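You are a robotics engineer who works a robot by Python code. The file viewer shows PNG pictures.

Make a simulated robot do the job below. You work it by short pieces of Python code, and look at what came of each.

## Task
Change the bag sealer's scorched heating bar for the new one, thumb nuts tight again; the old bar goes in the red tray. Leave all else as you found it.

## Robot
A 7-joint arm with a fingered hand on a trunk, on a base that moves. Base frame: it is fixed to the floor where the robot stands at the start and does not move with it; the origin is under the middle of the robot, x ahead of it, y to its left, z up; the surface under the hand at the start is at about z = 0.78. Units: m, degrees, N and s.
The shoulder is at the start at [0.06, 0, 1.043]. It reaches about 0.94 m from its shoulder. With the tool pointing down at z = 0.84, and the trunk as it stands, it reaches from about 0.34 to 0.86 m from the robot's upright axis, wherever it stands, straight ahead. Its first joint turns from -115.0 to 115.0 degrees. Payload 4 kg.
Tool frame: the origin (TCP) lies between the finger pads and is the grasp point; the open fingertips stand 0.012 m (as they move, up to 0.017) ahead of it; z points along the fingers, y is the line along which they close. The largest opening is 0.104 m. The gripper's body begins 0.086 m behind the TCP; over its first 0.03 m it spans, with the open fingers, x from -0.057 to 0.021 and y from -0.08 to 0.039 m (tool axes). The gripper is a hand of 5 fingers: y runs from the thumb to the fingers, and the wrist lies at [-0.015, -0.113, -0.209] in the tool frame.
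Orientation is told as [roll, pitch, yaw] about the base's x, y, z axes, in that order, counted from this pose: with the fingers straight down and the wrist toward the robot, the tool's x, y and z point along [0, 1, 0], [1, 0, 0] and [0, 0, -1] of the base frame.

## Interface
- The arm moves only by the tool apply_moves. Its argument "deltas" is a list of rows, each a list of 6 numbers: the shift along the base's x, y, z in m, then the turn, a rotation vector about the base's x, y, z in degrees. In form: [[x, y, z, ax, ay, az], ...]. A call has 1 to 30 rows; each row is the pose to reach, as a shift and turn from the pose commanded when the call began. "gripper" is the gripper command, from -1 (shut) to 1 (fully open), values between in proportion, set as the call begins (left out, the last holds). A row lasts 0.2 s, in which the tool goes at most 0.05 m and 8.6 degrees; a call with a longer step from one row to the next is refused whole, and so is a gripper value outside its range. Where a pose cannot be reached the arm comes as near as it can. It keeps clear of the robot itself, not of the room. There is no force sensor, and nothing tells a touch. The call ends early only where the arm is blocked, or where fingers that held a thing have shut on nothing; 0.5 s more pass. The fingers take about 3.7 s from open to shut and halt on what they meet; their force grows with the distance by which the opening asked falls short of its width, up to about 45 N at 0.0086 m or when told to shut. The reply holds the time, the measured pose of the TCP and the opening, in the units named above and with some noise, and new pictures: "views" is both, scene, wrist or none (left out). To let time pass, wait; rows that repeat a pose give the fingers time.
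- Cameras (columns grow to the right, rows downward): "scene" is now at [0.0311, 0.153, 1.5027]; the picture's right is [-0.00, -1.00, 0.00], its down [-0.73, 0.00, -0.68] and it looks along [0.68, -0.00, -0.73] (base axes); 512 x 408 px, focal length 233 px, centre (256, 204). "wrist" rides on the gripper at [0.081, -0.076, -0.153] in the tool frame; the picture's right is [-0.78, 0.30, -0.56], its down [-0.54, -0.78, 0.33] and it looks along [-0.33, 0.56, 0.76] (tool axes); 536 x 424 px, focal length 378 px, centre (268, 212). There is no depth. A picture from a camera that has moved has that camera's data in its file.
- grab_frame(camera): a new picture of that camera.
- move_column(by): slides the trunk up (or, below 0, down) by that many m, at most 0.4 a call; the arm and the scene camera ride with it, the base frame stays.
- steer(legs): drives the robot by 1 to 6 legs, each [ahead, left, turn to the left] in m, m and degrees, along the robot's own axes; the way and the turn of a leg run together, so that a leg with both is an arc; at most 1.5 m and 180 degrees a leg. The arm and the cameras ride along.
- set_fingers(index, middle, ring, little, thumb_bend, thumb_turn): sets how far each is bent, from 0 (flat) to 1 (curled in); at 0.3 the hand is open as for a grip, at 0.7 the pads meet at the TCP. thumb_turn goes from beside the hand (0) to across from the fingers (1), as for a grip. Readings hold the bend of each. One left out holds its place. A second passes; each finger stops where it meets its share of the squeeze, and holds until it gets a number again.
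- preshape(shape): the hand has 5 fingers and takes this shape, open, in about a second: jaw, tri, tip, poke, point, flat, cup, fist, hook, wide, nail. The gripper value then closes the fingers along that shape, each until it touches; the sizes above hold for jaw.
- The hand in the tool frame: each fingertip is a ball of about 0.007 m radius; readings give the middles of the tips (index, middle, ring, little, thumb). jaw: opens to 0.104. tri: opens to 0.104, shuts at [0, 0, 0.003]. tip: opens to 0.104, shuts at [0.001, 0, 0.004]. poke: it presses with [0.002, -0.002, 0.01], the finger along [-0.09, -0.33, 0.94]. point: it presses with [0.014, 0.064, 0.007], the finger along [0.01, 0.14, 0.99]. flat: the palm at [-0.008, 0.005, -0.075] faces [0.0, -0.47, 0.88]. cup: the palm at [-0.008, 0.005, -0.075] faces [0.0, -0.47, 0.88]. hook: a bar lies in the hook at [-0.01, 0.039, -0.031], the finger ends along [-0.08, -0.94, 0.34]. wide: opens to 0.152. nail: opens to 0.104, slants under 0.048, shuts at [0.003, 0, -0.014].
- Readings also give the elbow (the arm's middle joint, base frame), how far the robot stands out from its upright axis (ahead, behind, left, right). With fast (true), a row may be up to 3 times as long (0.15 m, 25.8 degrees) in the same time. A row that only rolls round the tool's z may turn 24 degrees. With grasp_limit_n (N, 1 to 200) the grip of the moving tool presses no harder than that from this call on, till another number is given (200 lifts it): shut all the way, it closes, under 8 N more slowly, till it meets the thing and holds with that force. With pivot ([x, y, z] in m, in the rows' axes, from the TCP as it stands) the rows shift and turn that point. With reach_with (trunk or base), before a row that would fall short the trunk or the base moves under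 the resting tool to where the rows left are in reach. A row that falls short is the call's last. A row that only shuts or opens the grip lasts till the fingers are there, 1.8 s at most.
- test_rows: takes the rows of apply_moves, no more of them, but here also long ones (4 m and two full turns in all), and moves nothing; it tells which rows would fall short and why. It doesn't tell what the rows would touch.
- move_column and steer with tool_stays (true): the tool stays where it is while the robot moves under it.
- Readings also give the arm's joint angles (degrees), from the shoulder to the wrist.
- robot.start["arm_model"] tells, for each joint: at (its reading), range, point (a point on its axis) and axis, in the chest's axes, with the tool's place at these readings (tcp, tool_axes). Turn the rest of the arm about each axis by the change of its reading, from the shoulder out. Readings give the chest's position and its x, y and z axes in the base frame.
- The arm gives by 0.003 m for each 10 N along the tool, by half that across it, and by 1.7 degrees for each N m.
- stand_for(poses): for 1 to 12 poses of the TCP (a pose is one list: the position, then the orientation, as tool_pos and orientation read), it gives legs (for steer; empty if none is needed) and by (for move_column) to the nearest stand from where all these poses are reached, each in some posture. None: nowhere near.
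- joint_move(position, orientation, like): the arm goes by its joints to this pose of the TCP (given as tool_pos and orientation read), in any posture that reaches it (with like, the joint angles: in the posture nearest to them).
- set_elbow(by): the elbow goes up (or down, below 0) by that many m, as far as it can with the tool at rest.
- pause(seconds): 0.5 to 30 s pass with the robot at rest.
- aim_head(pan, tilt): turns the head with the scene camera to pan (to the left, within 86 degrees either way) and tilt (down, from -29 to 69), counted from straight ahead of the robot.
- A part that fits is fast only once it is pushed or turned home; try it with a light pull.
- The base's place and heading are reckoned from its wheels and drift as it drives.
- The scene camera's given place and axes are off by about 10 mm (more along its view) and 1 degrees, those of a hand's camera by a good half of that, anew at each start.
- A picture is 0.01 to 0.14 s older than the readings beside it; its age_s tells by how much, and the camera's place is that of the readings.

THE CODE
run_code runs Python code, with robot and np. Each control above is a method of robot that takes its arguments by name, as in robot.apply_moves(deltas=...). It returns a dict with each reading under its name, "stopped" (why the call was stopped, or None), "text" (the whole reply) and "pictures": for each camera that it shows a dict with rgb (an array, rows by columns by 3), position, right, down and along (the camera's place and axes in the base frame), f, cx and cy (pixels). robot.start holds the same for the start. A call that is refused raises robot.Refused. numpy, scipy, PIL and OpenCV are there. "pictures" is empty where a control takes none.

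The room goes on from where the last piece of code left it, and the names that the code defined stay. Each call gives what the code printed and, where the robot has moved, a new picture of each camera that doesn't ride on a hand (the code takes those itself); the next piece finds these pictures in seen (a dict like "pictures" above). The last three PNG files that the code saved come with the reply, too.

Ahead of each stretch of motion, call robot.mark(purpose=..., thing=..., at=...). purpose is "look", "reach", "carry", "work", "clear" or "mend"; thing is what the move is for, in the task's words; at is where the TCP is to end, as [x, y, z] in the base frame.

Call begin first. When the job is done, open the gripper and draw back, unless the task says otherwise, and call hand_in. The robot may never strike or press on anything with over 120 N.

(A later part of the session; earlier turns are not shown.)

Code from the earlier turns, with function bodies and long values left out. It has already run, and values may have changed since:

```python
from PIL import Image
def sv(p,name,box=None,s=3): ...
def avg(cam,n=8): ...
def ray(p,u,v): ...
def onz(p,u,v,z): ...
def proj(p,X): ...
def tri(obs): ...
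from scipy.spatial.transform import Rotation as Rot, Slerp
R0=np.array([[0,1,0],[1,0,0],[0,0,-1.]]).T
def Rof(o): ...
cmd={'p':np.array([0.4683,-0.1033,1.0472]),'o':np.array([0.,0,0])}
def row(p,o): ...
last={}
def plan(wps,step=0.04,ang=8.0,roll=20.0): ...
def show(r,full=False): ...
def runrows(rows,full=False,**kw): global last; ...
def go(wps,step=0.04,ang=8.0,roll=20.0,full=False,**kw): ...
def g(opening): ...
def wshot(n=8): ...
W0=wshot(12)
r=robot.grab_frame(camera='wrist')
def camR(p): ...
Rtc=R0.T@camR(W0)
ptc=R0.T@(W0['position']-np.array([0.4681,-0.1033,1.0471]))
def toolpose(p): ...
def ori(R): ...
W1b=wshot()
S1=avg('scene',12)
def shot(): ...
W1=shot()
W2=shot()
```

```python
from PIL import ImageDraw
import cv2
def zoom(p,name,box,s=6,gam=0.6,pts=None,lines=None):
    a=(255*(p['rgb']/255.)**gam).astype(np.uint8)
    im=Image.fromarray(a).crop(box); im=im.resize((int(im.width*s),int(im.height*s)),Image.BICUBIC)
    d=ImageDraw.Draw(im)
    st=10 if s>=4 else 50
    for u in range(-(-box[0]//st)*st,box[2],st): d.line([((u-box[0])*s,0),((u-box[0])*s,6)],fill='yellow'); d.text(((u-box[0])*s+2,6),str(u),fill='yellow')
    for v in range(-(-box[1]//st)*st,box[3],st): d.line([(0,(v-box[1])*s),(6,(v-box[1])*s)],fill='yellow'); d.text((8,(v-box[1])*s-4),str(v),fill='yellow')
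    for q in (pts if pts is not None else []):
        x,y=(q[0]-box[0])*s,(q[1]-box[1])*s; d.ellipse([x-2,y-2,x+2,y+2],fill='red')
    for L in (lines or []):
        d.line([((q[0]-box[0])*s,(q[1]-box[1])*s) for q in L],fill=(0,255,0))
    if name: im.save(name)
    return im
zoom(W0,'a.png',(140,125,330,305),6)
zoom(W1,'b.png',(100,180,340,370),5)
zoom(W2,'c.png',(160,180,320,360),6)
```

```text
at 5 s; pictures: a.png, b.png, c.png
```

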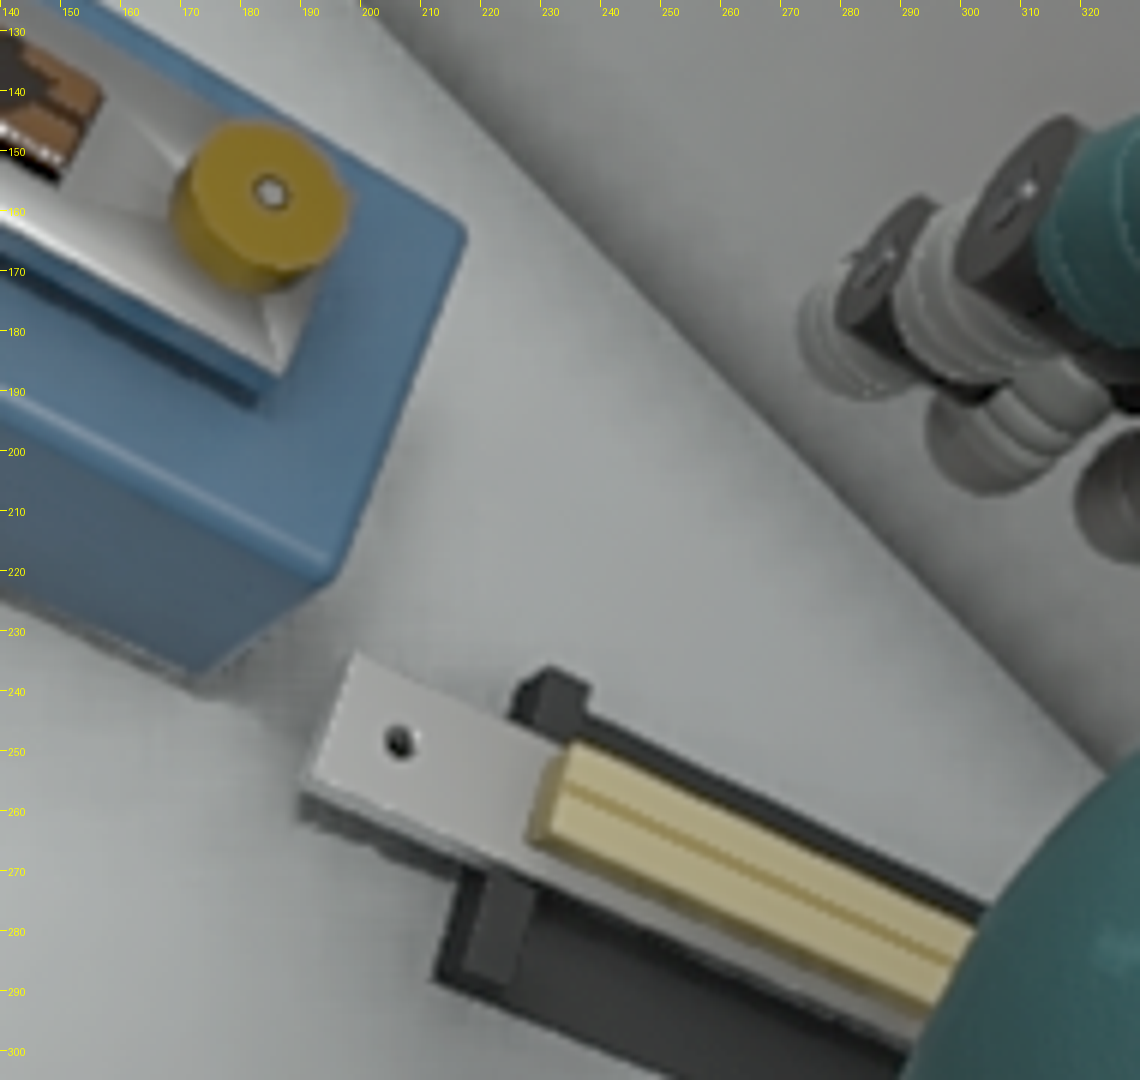

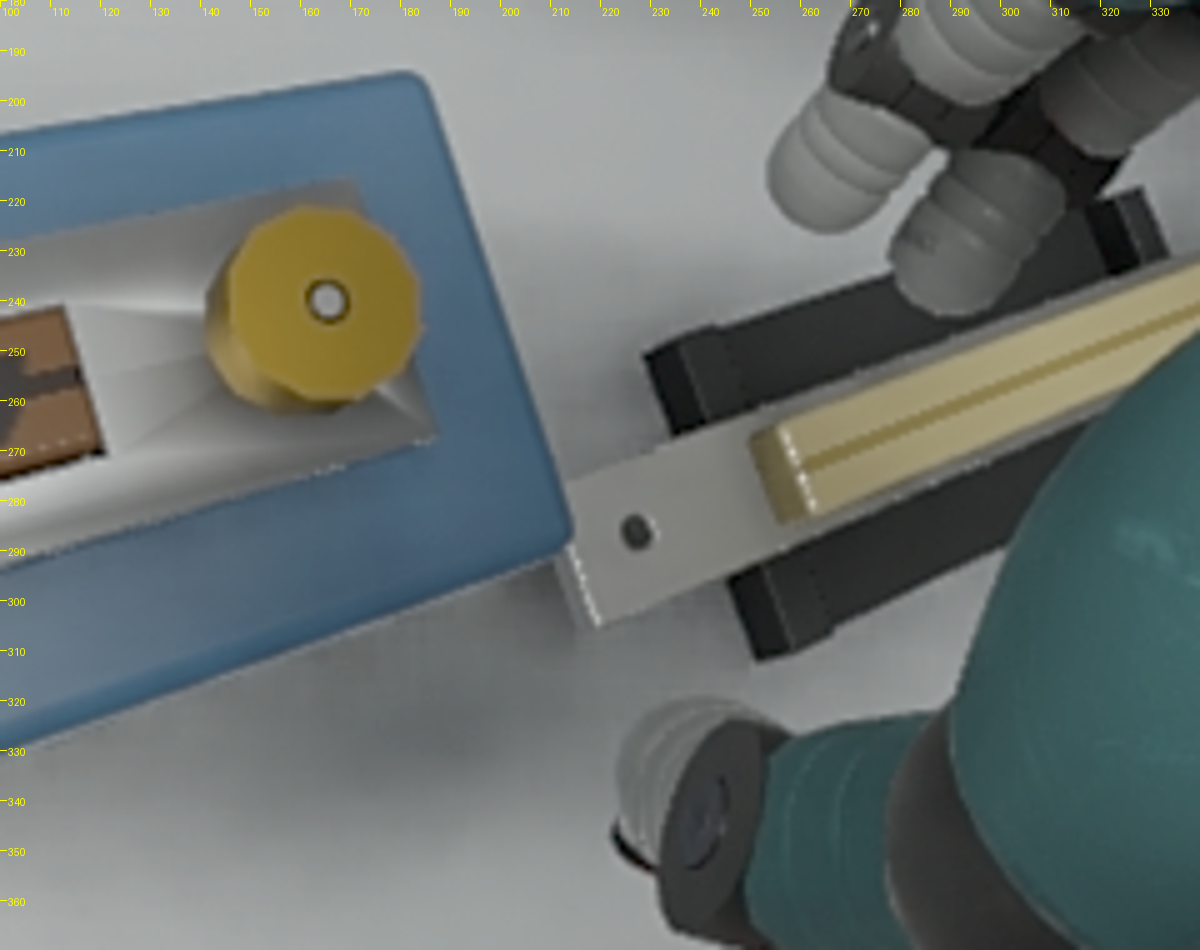

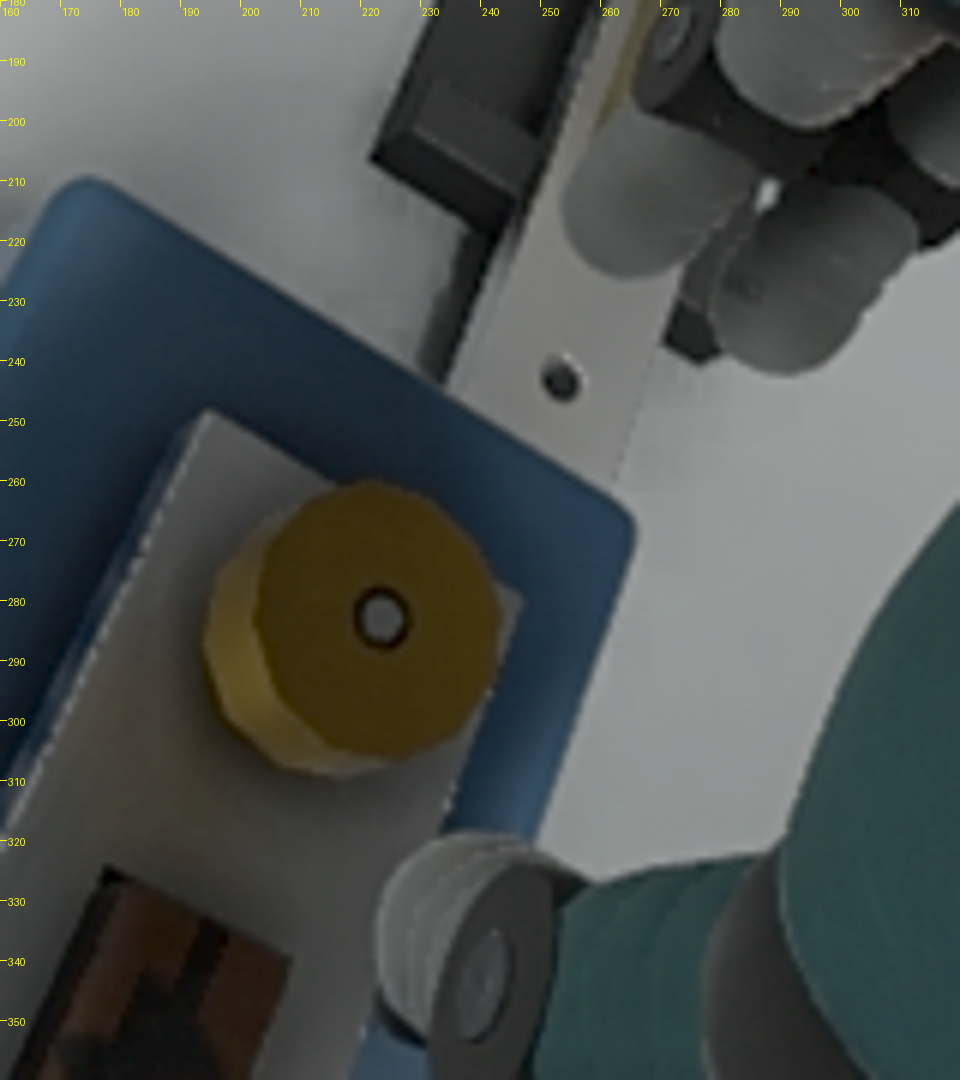

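```python
from scipy.optimize import least_squares
PTC=np.array([0.081,-0.076,-0.1526])
V={'W0':W0,'W1':W1,'W2':W2};OBS=[];TOBS=[]
def add(v,box,s,sig=0.5,**pts):
    for k,(x,y) in pts.items(): OBS.append((v,k,box[0]+x/s,box[1]+y/s,sig))
add('W0',(140,125),6,0.25,studR=(271,193),h1=(401,742))
add('W0',(140,125),6,oFR=(282,377),orBR=(104,95),orFR=(66,165),nFL=(309,778),restFL=(433,981),nrL=(566,785))
add('W1',(100,180),5,0.25,studR=(328,301),h1=(639,531))
add('W1',(100,180),5,oFR=(440,438),oBR=(355,177),orBR=(65,305),orFR=(103,441),nFL=(599,627),restFL=(757,661),restBL=(642,356),nrL=(803,470))
add('W2',(160,180),6,0.25,studR=(381,618),h1=(563,378))
add('W2',(160,180),6,oFR=(524,600),oBR=(210,408),orBR=(125,877),orFR=(292,958),restBL=(370,158))
TOBS=[(W0['tips'][0],140+862/6,125+335/6),(W0['tips'][1],140+988/6,125+433/6),(W1['tips'][0],100+828/5,180+173/5),(W1['tips'][1],100+948/5,180+257/5)]
CAL=np.zeros(6)
def tcam(c=None):
    c=CAL if c is None else c
    M=Rtc@Rot.from_rotvec(c[3:6]).as_matrix()
    return dict(position=PTC+c[:3],right=M[:,0],down=M[:,1],along=M[:,2],f=377.7,cx=268.,cy=212.)
def tpose(w):
    R=camR(w)@Rtc.T; return w['position']-R@PTC,R
def cal(w,c=None,e=None):
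    t,R=tpose(w)
    if e is not None: t=t+e[:3];R=Rot.from_rotvec(e[3:]).as_matrix()@R
    k=tcam(c); q=dict(w)
    q['position']=t+R@k['position']
    for a in('right','down','along'): q[a]=R@k[a]
    return q
def bundle(tsig=1.5,verbose=True,psig=0.0004,asig=0.08):
    global CAL,PT,EV
    names=sorted({o[1] for o in OBS if sum(q[1]==o[1] for q in OBS)>1});vs=sorted({o[0] for o in OBS})
    ob=[o for o in OBS if o[1] in names]
    X0=[tri([(cal(V[o[0]]),o[2],o[3]) for o in ob if o[1]==n])[0] for n in names]
    def res(x):
        c=x[:6];E=x[6:6+6*len(vs)].reshape(-1,6);X=x[6+6*len(vs):].reshape(-1,3)
        cs={v:cal(V[v],c,E[i]) for i,v in enumerate(vs)}
        r=[(proj(cs[o[0]],X[names.index(o[1])])-o[2:4])/o[4] for o in ob]
        r+=[(proj(tcam(c),t)-[u,v])/tsig for t,u,v in TOBS]
        r+=[c[:3]/0.004,c[3:]/np.radians(0.5),E[:,:3].ravel()/psig,E[:,3:].ravel()/np.radians(asig)]
        return np.concatenate(r)
    s=least_squares(res,np.r_[CAL,np.zeros(6*len(vs)),np.ravel(X0)],x_scale=1e-3)
    C=np.sqrt(np.diag(np.linalg.inv(s.jac.T@s.jac)))
    CAL=s.x[:6];k=6+6*len(vs);PT=dict(zip(names,s.x[k:].reshape(-1,3)));EV=dict(zip(vs,s.x[6:k].reshape(-1,6)))
    print('cal mm',CAL[:3]*1e3,'+-',C[:3]*1e3,'deg',np.degrees(CAL[3:]),'+-',np.degrees(C[3:6]),'cost',s.cost,len(ob))
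    if verbose:
        for i,n in enumerate(names): print(n,PT[n],np.round(C[k+3*i:k+3*i+3]*1e3,1))
        for i,o in enumerate(ob):
            if np.abs(s.fun[2*i:2*i+2]).max()>2: print('big',o[:2],s.fun[2*i:2*i+2]*o[4])
        print('tips',s.fun[2*len(ob):2*len(ob)+2*len(TOBS)]*tsig)
        print({v:np.round(EV[v][:3]*1e3,1) for v in vs})
bundle(50);bundle(1.0)
for v in V: print(v,tpose(V[v])[0],V[v]['tp'])
```

```text
cal mm [-5.3178 -1.0737  0.1924] +- [2.0133 2.3583 3.9279] deg [-0.2708  0.0812  0.1306] +- [0.2701 0.3108 0.3499] cost 8.391837393330485 25
h1 [ 0.582  -0.143   0.8078] [1.  0.6 5.9]
nFL [ 0.5666 -0.1303  0.8067] [1.3 1.  5.9]
nrL [ 0.5847 -0.1724  0.8238] [1.1 1.1 5.7]
oBR [ 0.6395 -0.0755  0.8693] [0.9 1.  5.5]
oFR [ 0.5984 -0.0787  0.8698] [1.  0.9 5.3]
orBR [ 0.6244 -0.0299  0.873 ] [1.1 1.4 5.3]
orFR [ 0.6062 -0.0311  0.8746] [1.2 1.4 5.2]
restBL [ 0.6189 -0.1685  0.7839] [0.8 1.6 6.9]
restFL [ 0.5517 -0.1767  0.7842] [1.4 1.2 6.1]
studR [ 0.6177 -0.0602  0.8852] [1.  1.1 5.2]
tips [-3.0743  0.7888 -3.6233  1.3982 -3.1083  1.5999 -3.0398 -0.3867]
{'W0': array([-0.2, -0. , -0.1]), 'W1': array([ 0.4, -0.1, -0. ]), 'W2': array([-0.2,  0.2,  0.1])}
cal mm [-4.6341 -0.8962  2.9262] +- [1.239  1.7052 1.9378] deg [-0.2979  0.1715  0.1519] +- [0.2579 0.2151 0.3173] cost 9.977993421900061 25
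h1 [ 0.5822 -0.1431  0.8055] [0.7 0.6 1.9]
nFL [ 0.5669 -0.1304  0.8043] [0.9 0.9 2.2]
nrL [ 0.585  -0.1724  0.8214] [0.9 1.1 2.1]
oBR [ 0.6399 -0.0755  0.8668] [0.6 0.9 1.6]
oFR [ 0.5987 -0.0787  0.8673] [0.6 0.7 1.3]
orBR [ 0.6249 -0.0299  0.8704] [0.7 1.  1.3]
orFR [ 0.6066 -0.0311  0.872 ] [0.7 1.  1.2]
restBL [ 0.6191 -0.1685  0.7816] [0.7 1.6 3.2]
restFL [ 0.552  -0.1767  0.7819] [1.1 1.2 2.5]
studR [ 0.6181 -0.0602  0.8826] [0.5 0.8 1.1]
tips [-0.0384 -0.3696 -0.5307  0.4155  0.0281  0.7143  0.2149 -1.122 ]
{'W0': array([-0.2, -0.1, -0.1]), 'W1': array([ 0.3, -0.2, -0. ]), 'W2': array([-0.2,  0.3,  0.1])}
W0 [ 0.4695 -0.1019  1.0471] [ 0.4683 -0.1035  1.0472]
W1 [ 0.5736 -0.0661  0.9744] [ 0.5731 -0.0669  0.9747]
W2 [ 0.6186 -0.0553  0.9296] [ 0.6192 -0.0562  0.9298]
at 5 s; pictures: none, as the robot has not moved
```

```python
NR=np.array([0.6184,-0.0607])
robot.mark(purpose='reach',thing='right thumb nut',at=[*NR,0.881])
r=go([([*NR,0.881],-85)],step=0.02,gripper=g(0.04),full=True,views='wrist')
print(tpose(r['pictures']['wrist'])[0])
W3=shot();print(tpose(W3)[0])
def circ(c,r,z,n=48): a=np.linspace(0,2*np.pi,n+1); return np.c_[c[0]+r*np.cos(a),c[1]+r*np.sin(a),np.full(n+1,z)]
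c3=cal(W3)
zoom(W3,'a.png',(180,190,340,360),6,pts=[proj(c3,PT['studR'])]+[proj(tcam(),t) for t in W3['tips']],lines=[proj(c3,circ(PT['studR'],.0135,.883)),proj(c3,circ(PT['studR'],.0135,.867))])
```

```text
t 6.2 pos [0.6181, -0.0591, 0.8813] ori [-0.2, 0.2, -84.9] open 0.0368  
  bend [0.55, 0.55, 0.95, 0.96, 0.56, 1.0] tips [[0.0085, 0.0262, 0.0044], [-0.0093, 0.0266, 0.0039], [-0.0242, -0.0067, -0.0551], [-0.0373, -0.0083, -0.0613], [-0.0002, -0.0261, 0.0032]] 
  joints [11.1, 47.5, 26.1, 79.9, -60.0, 72.7, 120.9] elbow [0.3133, -0.0497, 1.2805] chest [0.002, 0.0005, 1.0434]
[ 0.6191 -0.0594  0.8816]
ptc [ 0.082  -0.0756 -0.1529] ori [ -0.1789   0.1408 -84.9551] base [0.0015, 0.0023, -0.1]
[ 0.6191 -0.0594  0.8816]
at 6 s; pictures: scene, a.png
```

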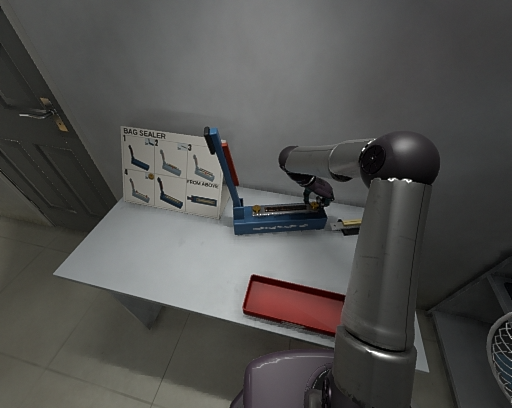

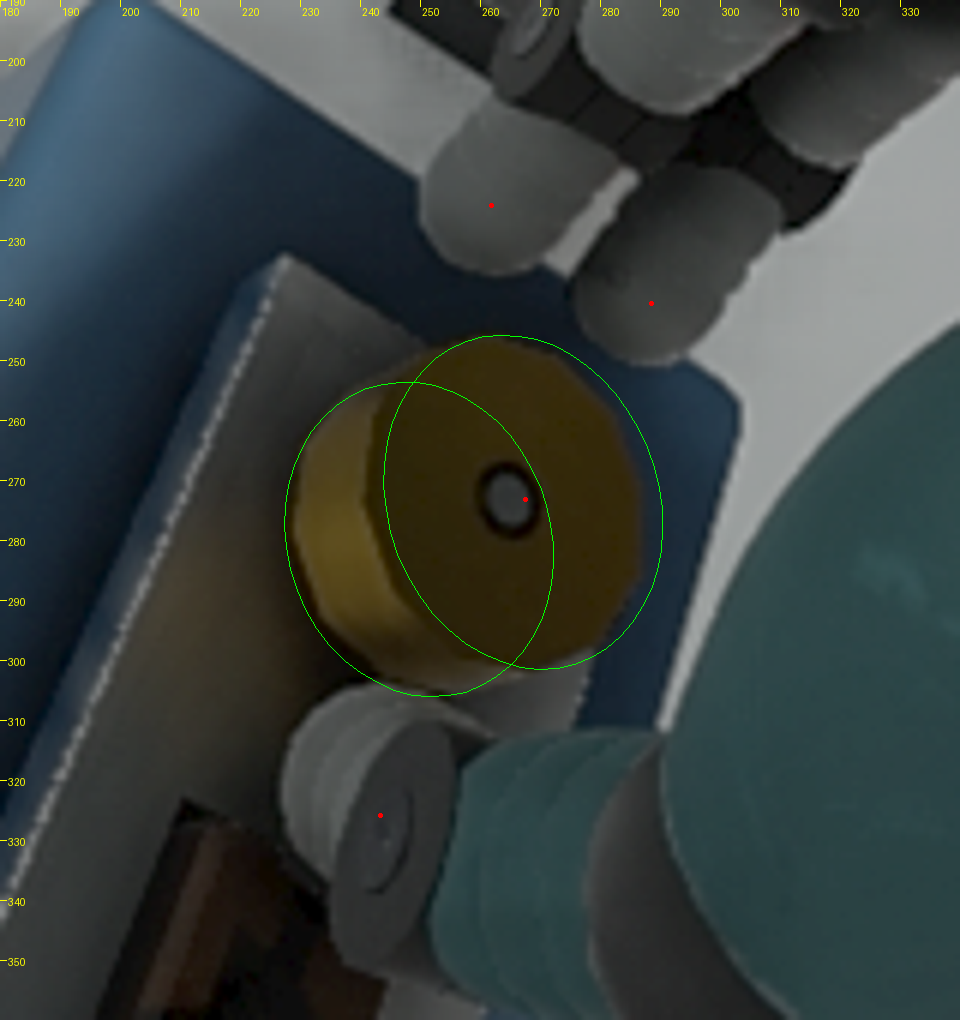

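```python
for i in range(3):
    r=robot.pause(seconds=0.5); w=robot.grab_frame(camera='wrist')['pictures']['wrist']; t,R=tpose(w)
    print(r['tool_pos'],r['orientation'],t,ori(R),r['joint angles'],r['chest position'])
W3b=shot()
zoom(W3b,'a.png',(180,190,340,360),6)
add('W3',(180,190),6,0.25,studR=(508,501));add('W3',(180,190),6,oBR=(286,253))
V['W3']=W3
bundle(1.0,psig=0.0007)
```

```text
[0.6182, -0.0593, 0.881] [-0.2, 0.3, -84.9] [ 0.6193 -0.0596  0.8813] [ -0.1933   0.1741 -84.9508] [11.1, 47.5, 26.1, 79.8, -59.9, 72.7, 120.8] [0.0021, 0.0004, 1.0433]
[0.6182, -0.0595, 0.8811] [-0.2, 0.2, -84.9] [ 0.6193 -0.0598  0.8815] [ -0.1896   0.1411 -84.9574] [11.1, 47.5, 26.1, 79.8, -60.0, 72.7, 120.8] [0.0021, 0.0003, 1.0434]
[0.618, -0.0617, 0.8823] [-0.2, 0.2, -84.9] [ 0.6184 -0.0602  0.8818] [ -0.0858   0.095  -84.9627] [11.1, 47.5, 26.1, 79.8, -60.0, 72.7, 120.8] [0.002, 0.0003, 1.0433]
ptc [ 0.0812 -0.0749 -0.1531] ori [ -0.0858   0.095  -84.9627] base [0.0015, 0.0023, -0.1]
cal mm [-4.3275 -1.5514  1.7242] +- [1.3479 1.7957 1.8519] deg [-0.3093  0.0814  0.1171] +- [0.2738 0.2375 0.3285] cost 10.004554561453967 27
h1 [ 0.5823 -0.1432  0.8039] [0.8 0.8 1.8]
nFL [ 0.5668 -0.1304  0.8028] [1.  1.1 2.1]
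nrL [ 0.5851 -0.1727  0.82  ] [1.  1.2 2.1]
oBR [ 0.6403 -0.0752  0.8658] [0.6 1.  1.5]
oFR [ 0.5989 -0.0784  0.8664] [0.7 0.8 1.3]
orBR [ 0.6251 -0.0293  0.8695] [0.8 1.1 1.3]
orFR [ 0.6067 -0.0305  0.8711] [0.8 1.  1.2]
restBL [ 0.6195 -0.169   0.7796] [0.9 1.6 3. ]
restFL [ 0.5519 -0.177   0.7803] [1.2 1.3 2.4]
studR [ 0.6183 -0.0598  0.8817] [0.6 0.9 1.1]
tips [ 0.0529 -0.1534 -0.5543  0.5289  0.183   0.7033  0.2146 -1.2183]
{'W0': array([-0.3, -0.2, -0. ]), 'W1': array([ 0.6, -0.2, -0.3]), 'W2': array([ 0.2,  0.6, -0. ]), 'W3': array([-0.5, -0.2,  0.3])}
at 8 s; pictures: scene, a.png
```

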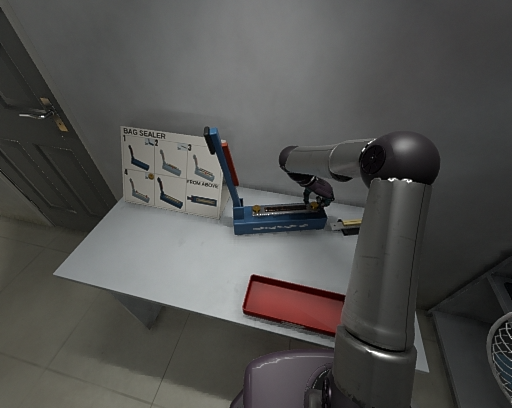

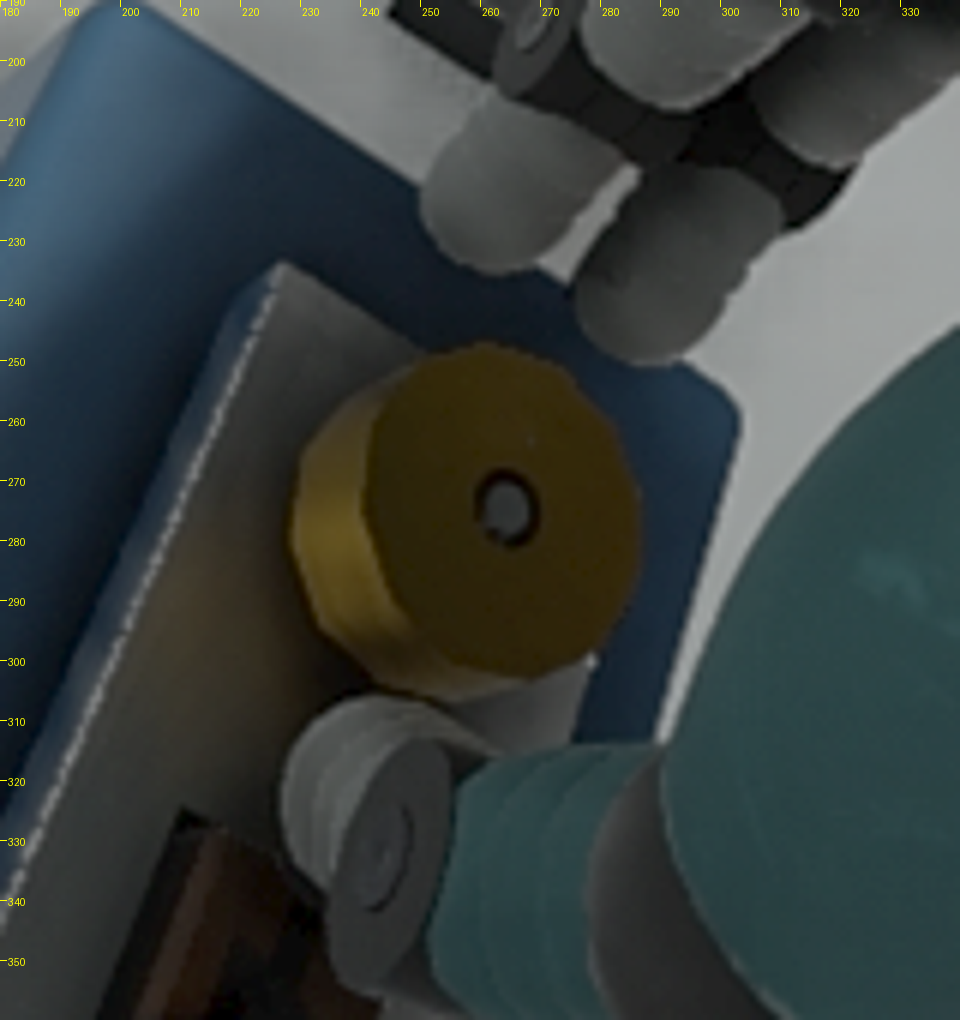

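```python
def hold(n=1,**kw): return runrows([(cmd['p'].copy(),cmd['o'].copy())]*n,**kw)
def sheet(ws,name,box=(190,200,330,350),s=4,cols=3,gam=0.55):
    ims=[zoom(w,None,box,s,gam) for w in ws];W,H=ims[0].size;cols=min(cols,len(ims));rows=-(-len(ims)//cols)
    S=Image.new('RGB',(W*cols,H*rows))
    for i,m in enumerate(ims): S.paste(m,((i%cols)*W,(i//cols)*H))
    S.save(name)
NR=np.array([0.6185,-0.0600])
robot.mark(purpose='work',thing='right thumb nut',at=[*NR,0.880])
go([([*NR,0.880],-85)],gripper=-1,grasp_limit_n=20,full=True)
A=shot()
print(last['text'])
```

```text
t 8.5 pos [0.6178, -0.0588, 0.8814] ori [-0.3, 0.1, -84.8] open 0.0184  
  bend [0.61, 0.61, 0.95, 0.96, 0.62, 1.0] tips [[0.0096, 0.0167, 0.0046], [-0.009, 0.0189, 0.0039], [-0.0242, -0.0067, -0.0551], [-0.0373, -0.0083, -0.0613], [0.0005, -0.0191, 0.0045]] 
  joints [10.9, 47.7, 26.0, 79.9, -60.0, 72.7, 121.0] elbow [0.3141, -0.0494, 1.2805] chest [0.002, 0.0006, 1.0433]
ptc [ 0.0824 -0.0777 -0.1502] ori [ -0.1779   0.0833 -84.8257] base [0.0015, 0.0024, -0.1]
time: 8.5
tool_pos: [0.6178, -0.0588, 0.8814]
orientation: [-0.3, 0.1, -84.8]
opening: 0.0184
shape: tri
bend: [0.61, 0.61, 0.95, 0.96, 0.62, 1.0]
fingertips: [[0.0096, 0.0167, 0.0046], [-0.009, 0.0189, 0.0039], [-0.0242, -0.0067, -0.0551], [-0.0373, -0.0083, -0.0613], [0.0005, -0.0191, 0.0045]]
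joint angles: [10.9, 47.7, 26.0, 79.9, -60.0, 72.7, 121.0]
elbow: [0.3141, -0.0494, 1.2805]
joints allow a turn about the tool's z of: [90.0, -230.0]
trunk travel left (down, up): [-0.623, 0.367]
robot x, y, heading: [0.0015, 0.0024, -0.1]
stands out: [0.652, 0.276, 0.276, 0.276]
chest position: [0.002, 0.0006, 1.0433]
chest axes: [[1.0, 0.0002, -0.0019], [-0.0002, 1.0, -0.0004], [0.0019, 0.0004, 1.0]]
head pan, tilt: [0.0, 46.9]
at 8 s; pictures: scene
```

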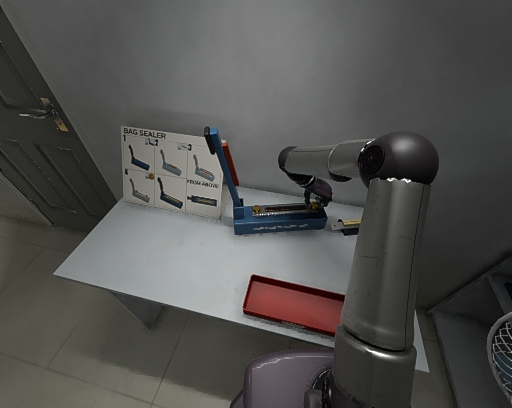

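```python
go([([*NR,0.880],-40)],roll=10,full=True)
B=shot()
sheet([A,B],'a.png',s=5)
```

```text
t 10.2 pos [0.6179, -0.0585, 0.8809] ori [-0.2, -0.1, -40.1] open 0.0172  
  bend [0.64, 0.63, 1.0, 1.0, 0.62, 1.0] tips [[0.0095, 0.0152, 0.0038], [-0.0078, 0.0159, 0.0027], [-0.025, -0.0047, -0.065], [-0.0372, -0.0059, -0.0691], [0.002, -0.0179, 0.0029]] 
  joints [22.5, 39.5, 31.1, 97.2, -76.4, 41.8, 95.9] elbow [0.266, -0.0839, 1.3147] chest [0.0016, 0.0007, 1.0434]
ptc [ 0.082  -0.0778 -0.1508] ori [ -0.1097  -0.0854 -40.0119] base [0.0015, 0.0023, -0.1]
at 10 s; pictures: scene, a.png
```

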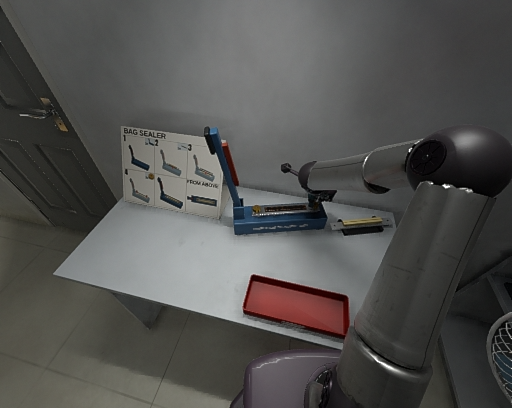

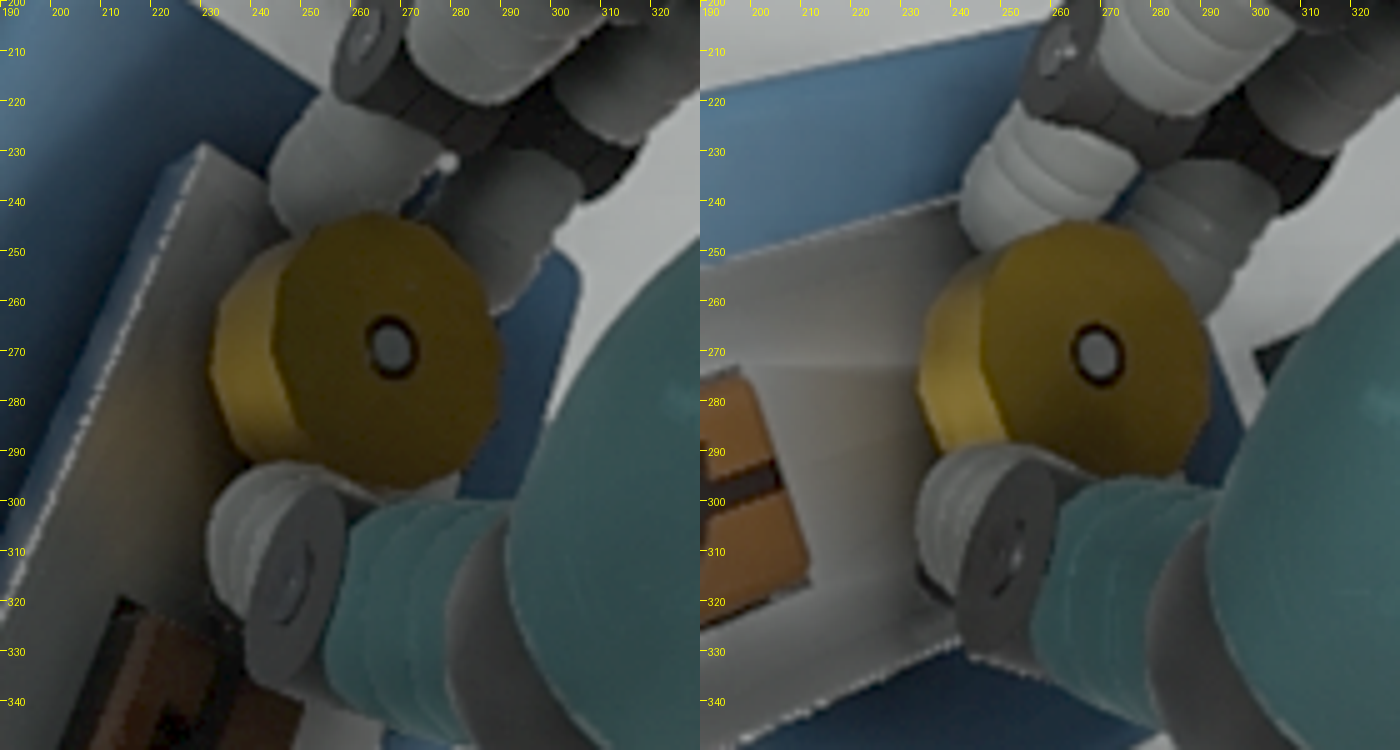

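```python
from scipy.spatial import ConvexHull
from scipy.ndimage import map_coordinates, gaussian_filter
def rectify(w,c,z,half=0.022,px=500,gam=0.5,cam=None):
    # top view, base x up, base y left
    k=cam or cal(w); a=np.linspace(half,-half,px); X,Y=np.meshgrid(c[0]+a,c[1]+a,indexing='ij')
    uv=proj(k,np.c_[X.ravel(),Y.ravel(),np.full(X.size,z)]).reshape(px,px,2)-0.5
    im=cv2.remap(w['rgb'],uv[...,0].astype(np.float32),uv[...,1].astype(np.float32),cv2.INTER_CUBIC)
    return (255*(im/255.)**gam).astype(np.uint8)
def nutedge(w,uv,rad=45,S=4):
    x0,y0=int(uv[0]-rad),int(uv[1]-rad)
    a=cv2.resize(w['rgb'][y0:y0+2*rad,x0:x0+2*rad].astype(np.float32),None,fx=S,fy=S,interpolation=cv2.INTER_CUBIC)
    m=((a[...,0]-a[...,2])/(a.sum(2)+10)>0.17).astype(np.uint8)
    cs,_=cv2.findContours(m,cv2.RETR_EXTERNAL,cv2.CHAIN_APPROX_NONE);c=max(cs,key=cv2.contourArea)[:,0,:]
    return (c+0.5)/S+[x0,y0]
ims=[]
for w,uv in((W1,(165.6,240.2)),(A,(190+392/5,200+348/5)),(B,(190+398/5,200+355/5))):
    c=onz(cal(w),*uv,0.881);print(c);ims.append(rectify(w,c,0.881))
Image.fromarray(np.hstack(ims)).save('a.png')
```

```text
[ 0.6179 -0.0601  0.881 ]
[ 0.6188 -0.059   0.881 ]
[ 0.6176 -0.0586  0.881 ]
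at 10 s; pictures: a.png
```

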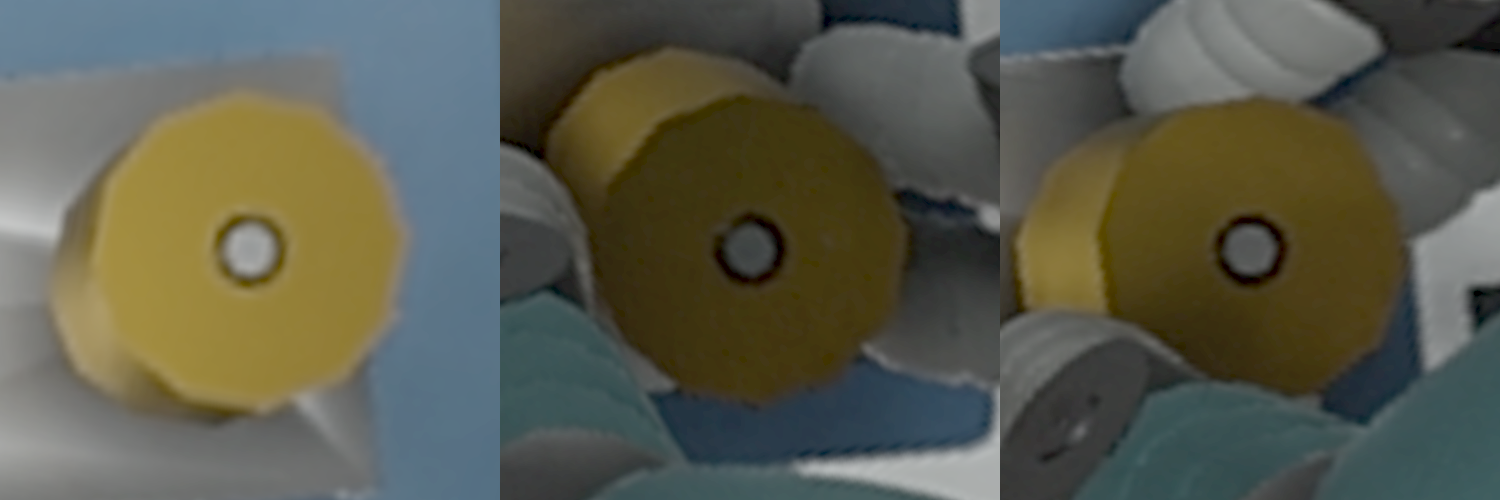

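```python
go([([*NR,0.8805],85)],roll=18,full=True)
C=shot()
def findstud(w,guess=(268,272),rad=12,rr=0.0027,cam=None,z=None):
    # dark ring round a bright centre, searched in the picture
    k=cam or cal(w); z=0.881 if z is None else z
    gimg=gaussian_filter(w['rgb'].astype(float).sum(2),0.5)
    c=onz(k,*guess,z); ring=proj(k,circ(c,rr,z,24))[:-1]-guess; out=proj(k,circ(c,rr+0.0017,z,24))[:-1]-guess
    best=None
    us=np.arange(-rad,rad,0.25);U,Vv=np.meshgrid(guess[0]+us,guess[1]+us)
    def samp(o): return np.stack([map_coordinates(gimg,[Vv+q[1]-.5,U+q[0]-.5],order=1) for q in o])
    sc=np.clip(np.log(samp(out)+5)-np.log(samp(ring)+5),-1,0.8).mean(0)
    i=np.unravel_index(sc.argmax(),sc.shape); return np.array([U[i],Vv[i]])
def tops(ws,name,z=0.881,px=400):
    ims=[]
    for w in ws:
        uv=findstud(w,z=z);c=onz(cal(w),*uv,z);print(uv,c);ims.append(rectify(w,c,z,px=px))
    Image.fromarray(np.hstack(ims)).save(name)
tops([A,B,C],'a.png',px=500)
sv(C,'b.png',None,2)
```

```text
t 13.8 pos [0.6169, -0.0608, 0.881] ori [0.0, -0.3, 84.8] open 0.0166  
  bend [0.63, 0.63, 1.0, 1.0, 0.62, 1.0] tips [[0.0095, 0.0152, 0.0038], [-0.0077, 0.0168, 0.004], [-0.025, -0.0047, -0.065], [-0.0372, -0.0059, -0.0691], [0.0018, -0.0172, 0.0029]] 
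  joints [50.2, 82.3, 86.5, 65.5, -45.9, 77.9, -73.8] elbow [0.2822, -0.2661, 1.0905] chest [0.0026, -0.0004, 1.0429]
ptc [ 0.0811 -0.0754 -0.1516] ori [ 0.1445 -0.445  84.8777] base [0.0015, 0.0023, -0.1]
[268.5  269.75] [ 0.6187 -0.0589  0.881 ]
[269.75 271.  ] [ 0.6176 -0.0587  0.881 ]
[268.25 270.5 ] [ 0.618  -0.0584  0.881 ]
at 14 s; pictures: scene, a.png, b.png
```

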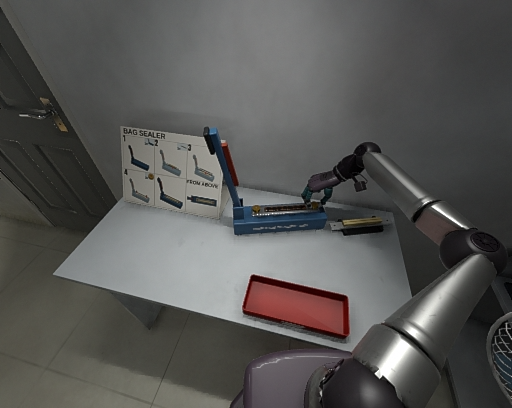

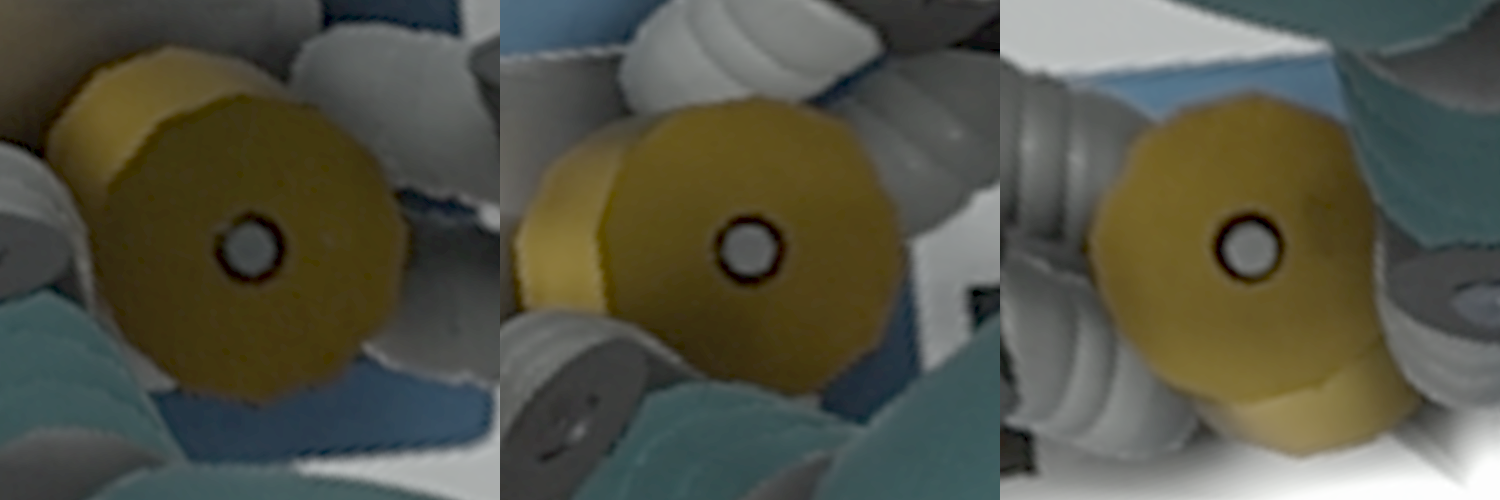

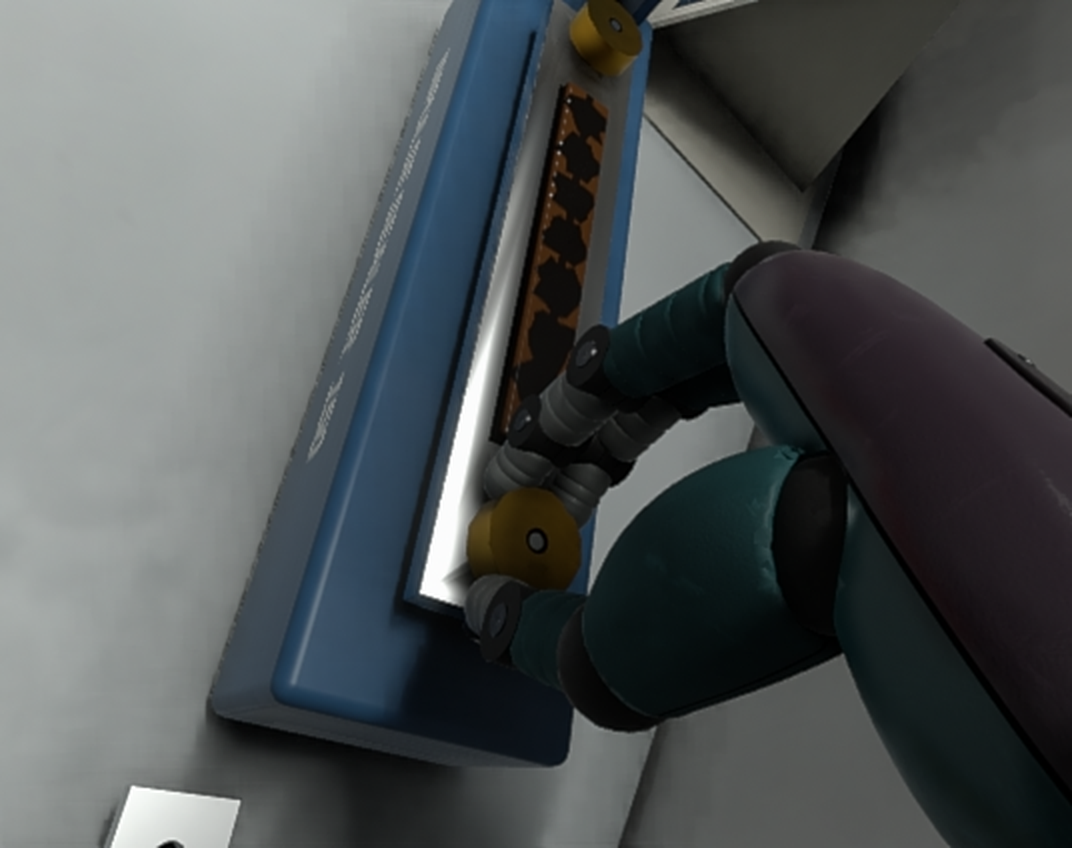

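```python
def phase(w,z=0.881,uv=None,plot=False):
    k=cal(w); uv=findstud(w,z=z) if uv is None else uv; c=onz(k,*uv,z)
    a=w['rgb'].astype(float); f=(a[...,0]-a[...,2])/(a.sum(2)+10); L=np.log(a[...,2]+6)
    d=c[:2]-k['position'][:2]; a0=np.arctan2(d[1],d[0])
    th=a0+np.radians(np.arange(-50,95,1.)); rs=np.arange(0.0115,0.0160,0.00005); R=[]
    for t in th:
        q=proj(k,np.c_[c[0]+rs*np.cos(t),c[1]+rs*np.sin(t),np.full(len(rs),z)])-.5
        v=map_coordinates(a[...,2],[q[:,1],q[:,0]],order=3); gr=np.clip(np.gradient(v),0,None)**3
        R.append((gr*rs).sum()/gr.sum())
    R=np.array(R)
    M=np.c_[np.ones_like(th),np.cos(th),np.sin(th),np.cos(2*th),np.sin(2*th),np.cos(12*th),np.sin(12*th)]
    x=np.linalg.lstsq(M,R,rcond=None)[0]
    return round(float(np.degrees(np.arctan2(x[6],x[5]))/12),1),round(float(np.hypot(x[5],x[6])*1e3),2),round(float(R.mean()*1e3),2)
print(phase(W1,uv=(165.6,240.2)),phase(W2,uv=(223.5,283)))
for w in (W3,W3b,A,B,C): print(phase(w))
sheet([W3b,A,B,C],'a.png',box=(228,238,298,308),s=9,cols=2,gam=0.5)
zoom(C,'b.png',(270,0,340,60),12)
```

```text
(1.4, 0.18, 13.21) (5.1, 0.22, 13.52)
(9.8, 0.18, 13.55)
(3.0, 0.08, 13.61)
(4.7, 0.07, 13.79)
(10.6, 0.23, 13.97)
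(-0.4, 0.05, 14.01)
at 14 s; pictures: a.png, b.png
```

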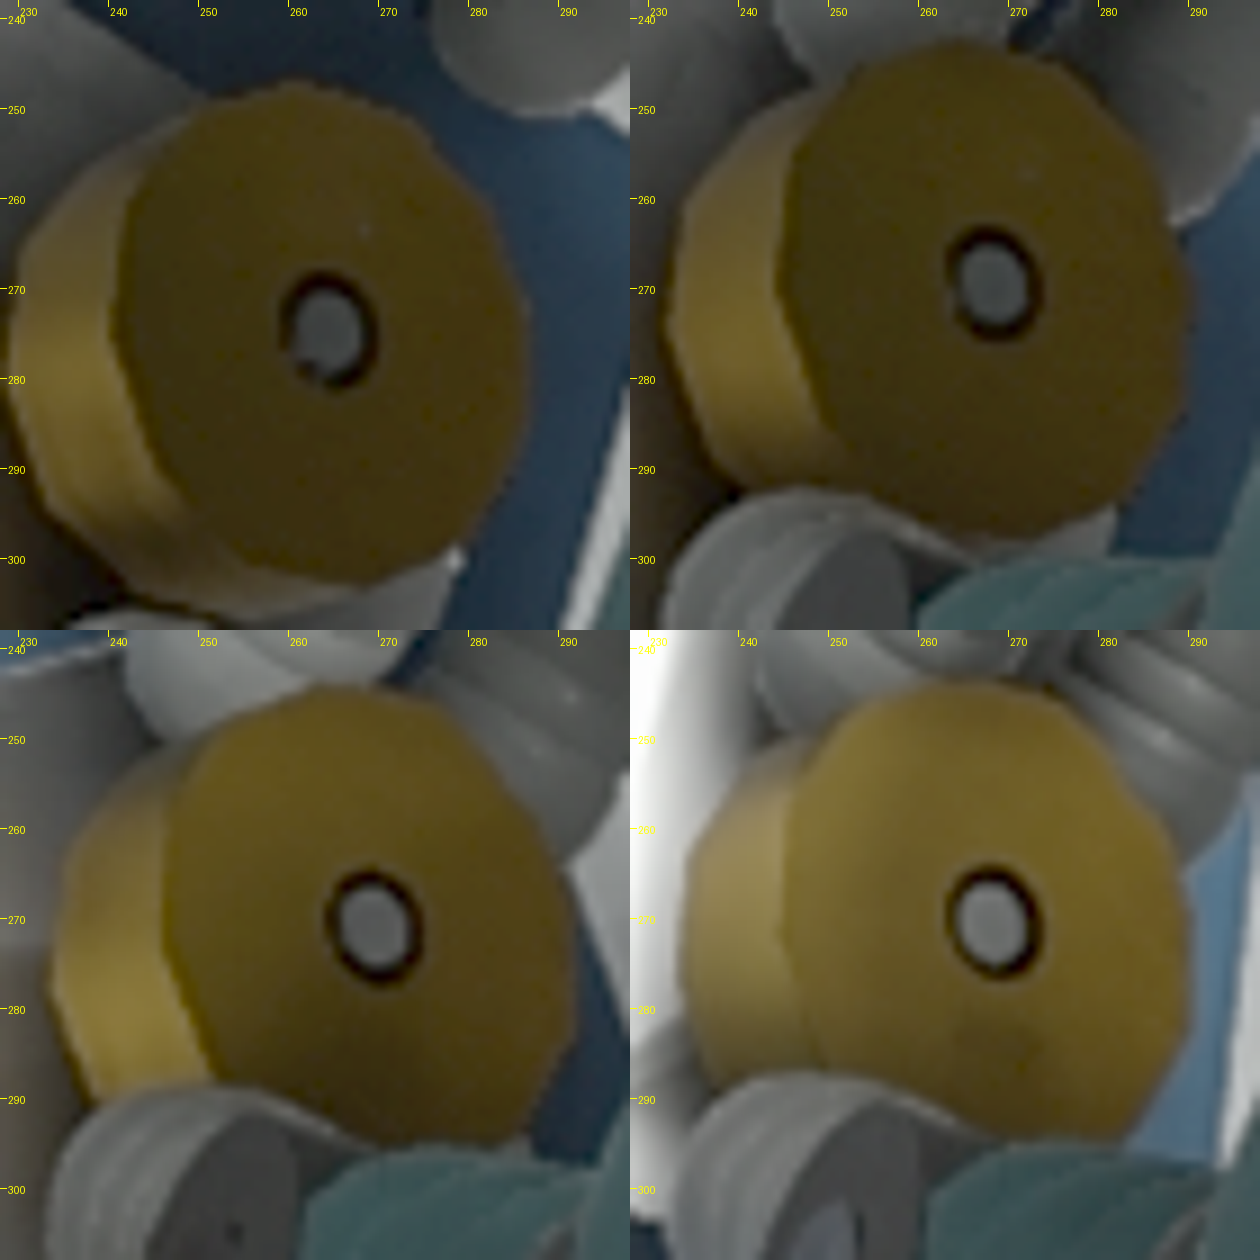

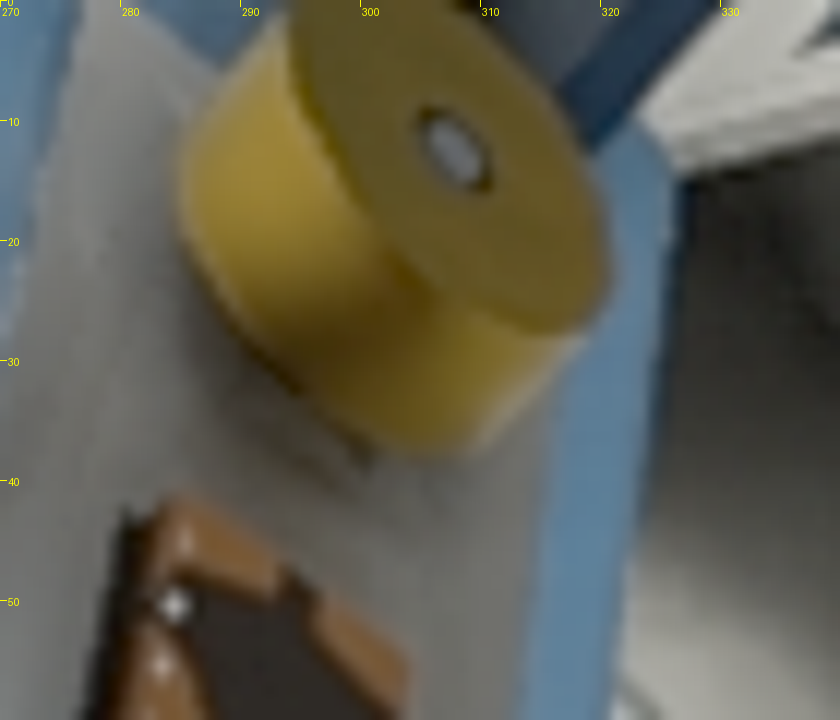

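```python
from scipy.optimize import minimize
from scipy.ndimage import spline_filter
def edgeimg(w):
    a=w['rgb'].astype(float); Y=np.log(a@[.299,.587,.114]+8); 
    return spline_filter(gaussian_filter(Y,0.5))
def prismfit(w,z=0.881,uv=None,cam=None,excl=None,h0=0.012):
    k=cam or cal(w); uv=findstud(w,z=z,cam=k) if uv is None else uv; c=onz(k,*uv,z); Y=edgeimg(w)
    tt=np.linspace(.08,.92,8)[:,None,None]
    def segs(x):
        cx,cy,r,h,ph=c[0]+x[0]*1e-3,c[1]+x[1]*1e-3,x[2]*1e-3,x[3]*1e-3,np.radians(x[4]*10)
        a=ph+np.arange(13)*np.pi/6; P=np.c_[cx+r*np.cos(a),cy+r*np.sin(a),np.full(13,z)]
        T=proj(k,P);Bm=proj(k,P-[0,0,h]); mid=(P[1:]+P[:-1])/2
        vis=((mid[:,:2]-[cx,cy])*(k['position'][:2]-mid[:,:2])).sum(1)
        idx=np.argsort(-vis)[:4]
        return np.r_[T[:-1],Bm[:-1][idx]],np.r_[T[1:],Bm[1:][idx]]
    def sc(x):
        a,b=segs(x); d=b-a; n=np.c_[d[:,1],-d[:,0]]/np.linalg.norm(d,axis=1)[:,None]
        q=a+tt*d-.5
        f=lambda q: map_coordinates(Y,[q[...,1],q[...,0]],order=3,prefilter=False)
        gr=np.abs(f(q+.6*n)-f(q-.6*n))
        return -np.sqrt(gr+.01).mean()
    out=[]
    for p0 in (0,1,2):
        x0=np.array([0,0,13.8,h0*1e3,p0]);s=minimize(sc,x0,method='Nelder-Mead',options=dict(initial_simplex=np.r_[[x0],x0+np.eye(5)*[.3,.3,.2,.5,.4]],xatol=.01,fatol=1e-6));out.append((s.fun,s.x))
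    out.sort(key=lambda t:t[0]);x=out[0][1]
    return dict(c=c+[x[0]*1e-3,x[1]*1e-3,0],off=np.round(x[:2],2),r=round(x[2],2),h=round(x[3],1),ph=round((x[4]*10)%30,1),alt=[(round(f,3),round((y[4]*10)%30,1)) for f,y in out]),segs(x)
print(prismfit(W1,uv=(165.6,240.2))[0]);print(prismfit(W2,uv=(223.5,283))[0])
for w in (W3,W3b,A,B,C): print(prismfit(w)[0])
print(onz(cal(C),270+456/12,150/12,0.8815))
```

```text
{'c': array([ 0.6178, -0.0602,  0.881 ]), 'off': array([-0.1 , -0.06]), 'r': np.float64(14.2), 'h': np.float64(10.7), 'ph': np.float64(4.1), 'alt': [(np.float64(-0.468), np.float64(4.1)), (np.float64(-0.468), np.float64(4.1)), (np.float64(-0.467), np.float64(5.5))]}
{'c': array([ 0.6178, -0.0608,  0.881 ]), 'off': array([-0.08, -0.05]), 'r': np.float64(13.93), 'h': np.float64(11.7), 'ph': np.float64(5.9), 'alt': [(np.float64(-0.576), np.float64(5.9)), (np.float64(-0.576), np.float64(5.9)), (np.float64(-0.575), np.float64(5.3))]}
{'c': array([ 0.6186, -0.06  ,  0.881 ]), 'off': array([ 0.12, -0.24]), 'r': np.float64(13.98), 'h': np.float64(11.5), 'ph': np.float64(6.0), 'alt': [(np.float64(-0.596), np.float64(6.0)), (np.float64(-0.596), np.float64(6.0)), (np.float64(-0.596), np.float64(6.0))]}
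{'c': array([ 0.6176, -0.0603,  0.881 ]), 'off': array([-0.01, -0.28]), 'r': np.float64(14.0), 'h': np.float64(11.5), 'ph': np.float64(4.6), 'alt': [(np.float64(-0.587), np.float64(4.6)), (np.float64(-0.587), np.float64(4.6)), (np.float64(-0.587), np.float64(4.6))]}
{'c': array([ 0.6188, -0.059 ,  0.881 ]), 'off': array([ 0.11, -0.12]), 'r': np.float64(13.89), 'h': np.float64(11.3), 'ph': np.float64(5.8), 'alt': [(np.float64(-0.529), np.float64(5.8)), (np.float64(-0.529), np.float64(5.8)), (np.float64(-0.529), np.float64(5.8))]}
{'c': array([ 0.6176, -0.0588,  0.881 ]), 'off': array([ 0.01, -0.14]), 'r': np.float64(13.91), 'h': np.float64(11.5), 'ph': np.float64(23.4), 'alt': [(np.float64(-0.478), np.float64(23.4)), (np.float64(-0.478), np.float64(23.4)), (np.float64(-0.478), np.float64(23.4))]}
{'c': array([ 0.6182, -0.058 ,  0.881 ]), 'off': array([0.18, 0.35]), 'r': np.float64(13.93), 'h': np.float64(11.2), 'ph': np.float64(28.0), 'alt': [(np.float64(-0.432), np.float64(28.0)), (np.float64(-0.432), np.float64(28.7)), (np.float64(-0.406), np.float64(22.9))]}
[0.5984 0.1484 0.8815]
at 14 s; pictures: none, as the robot has not moved
```

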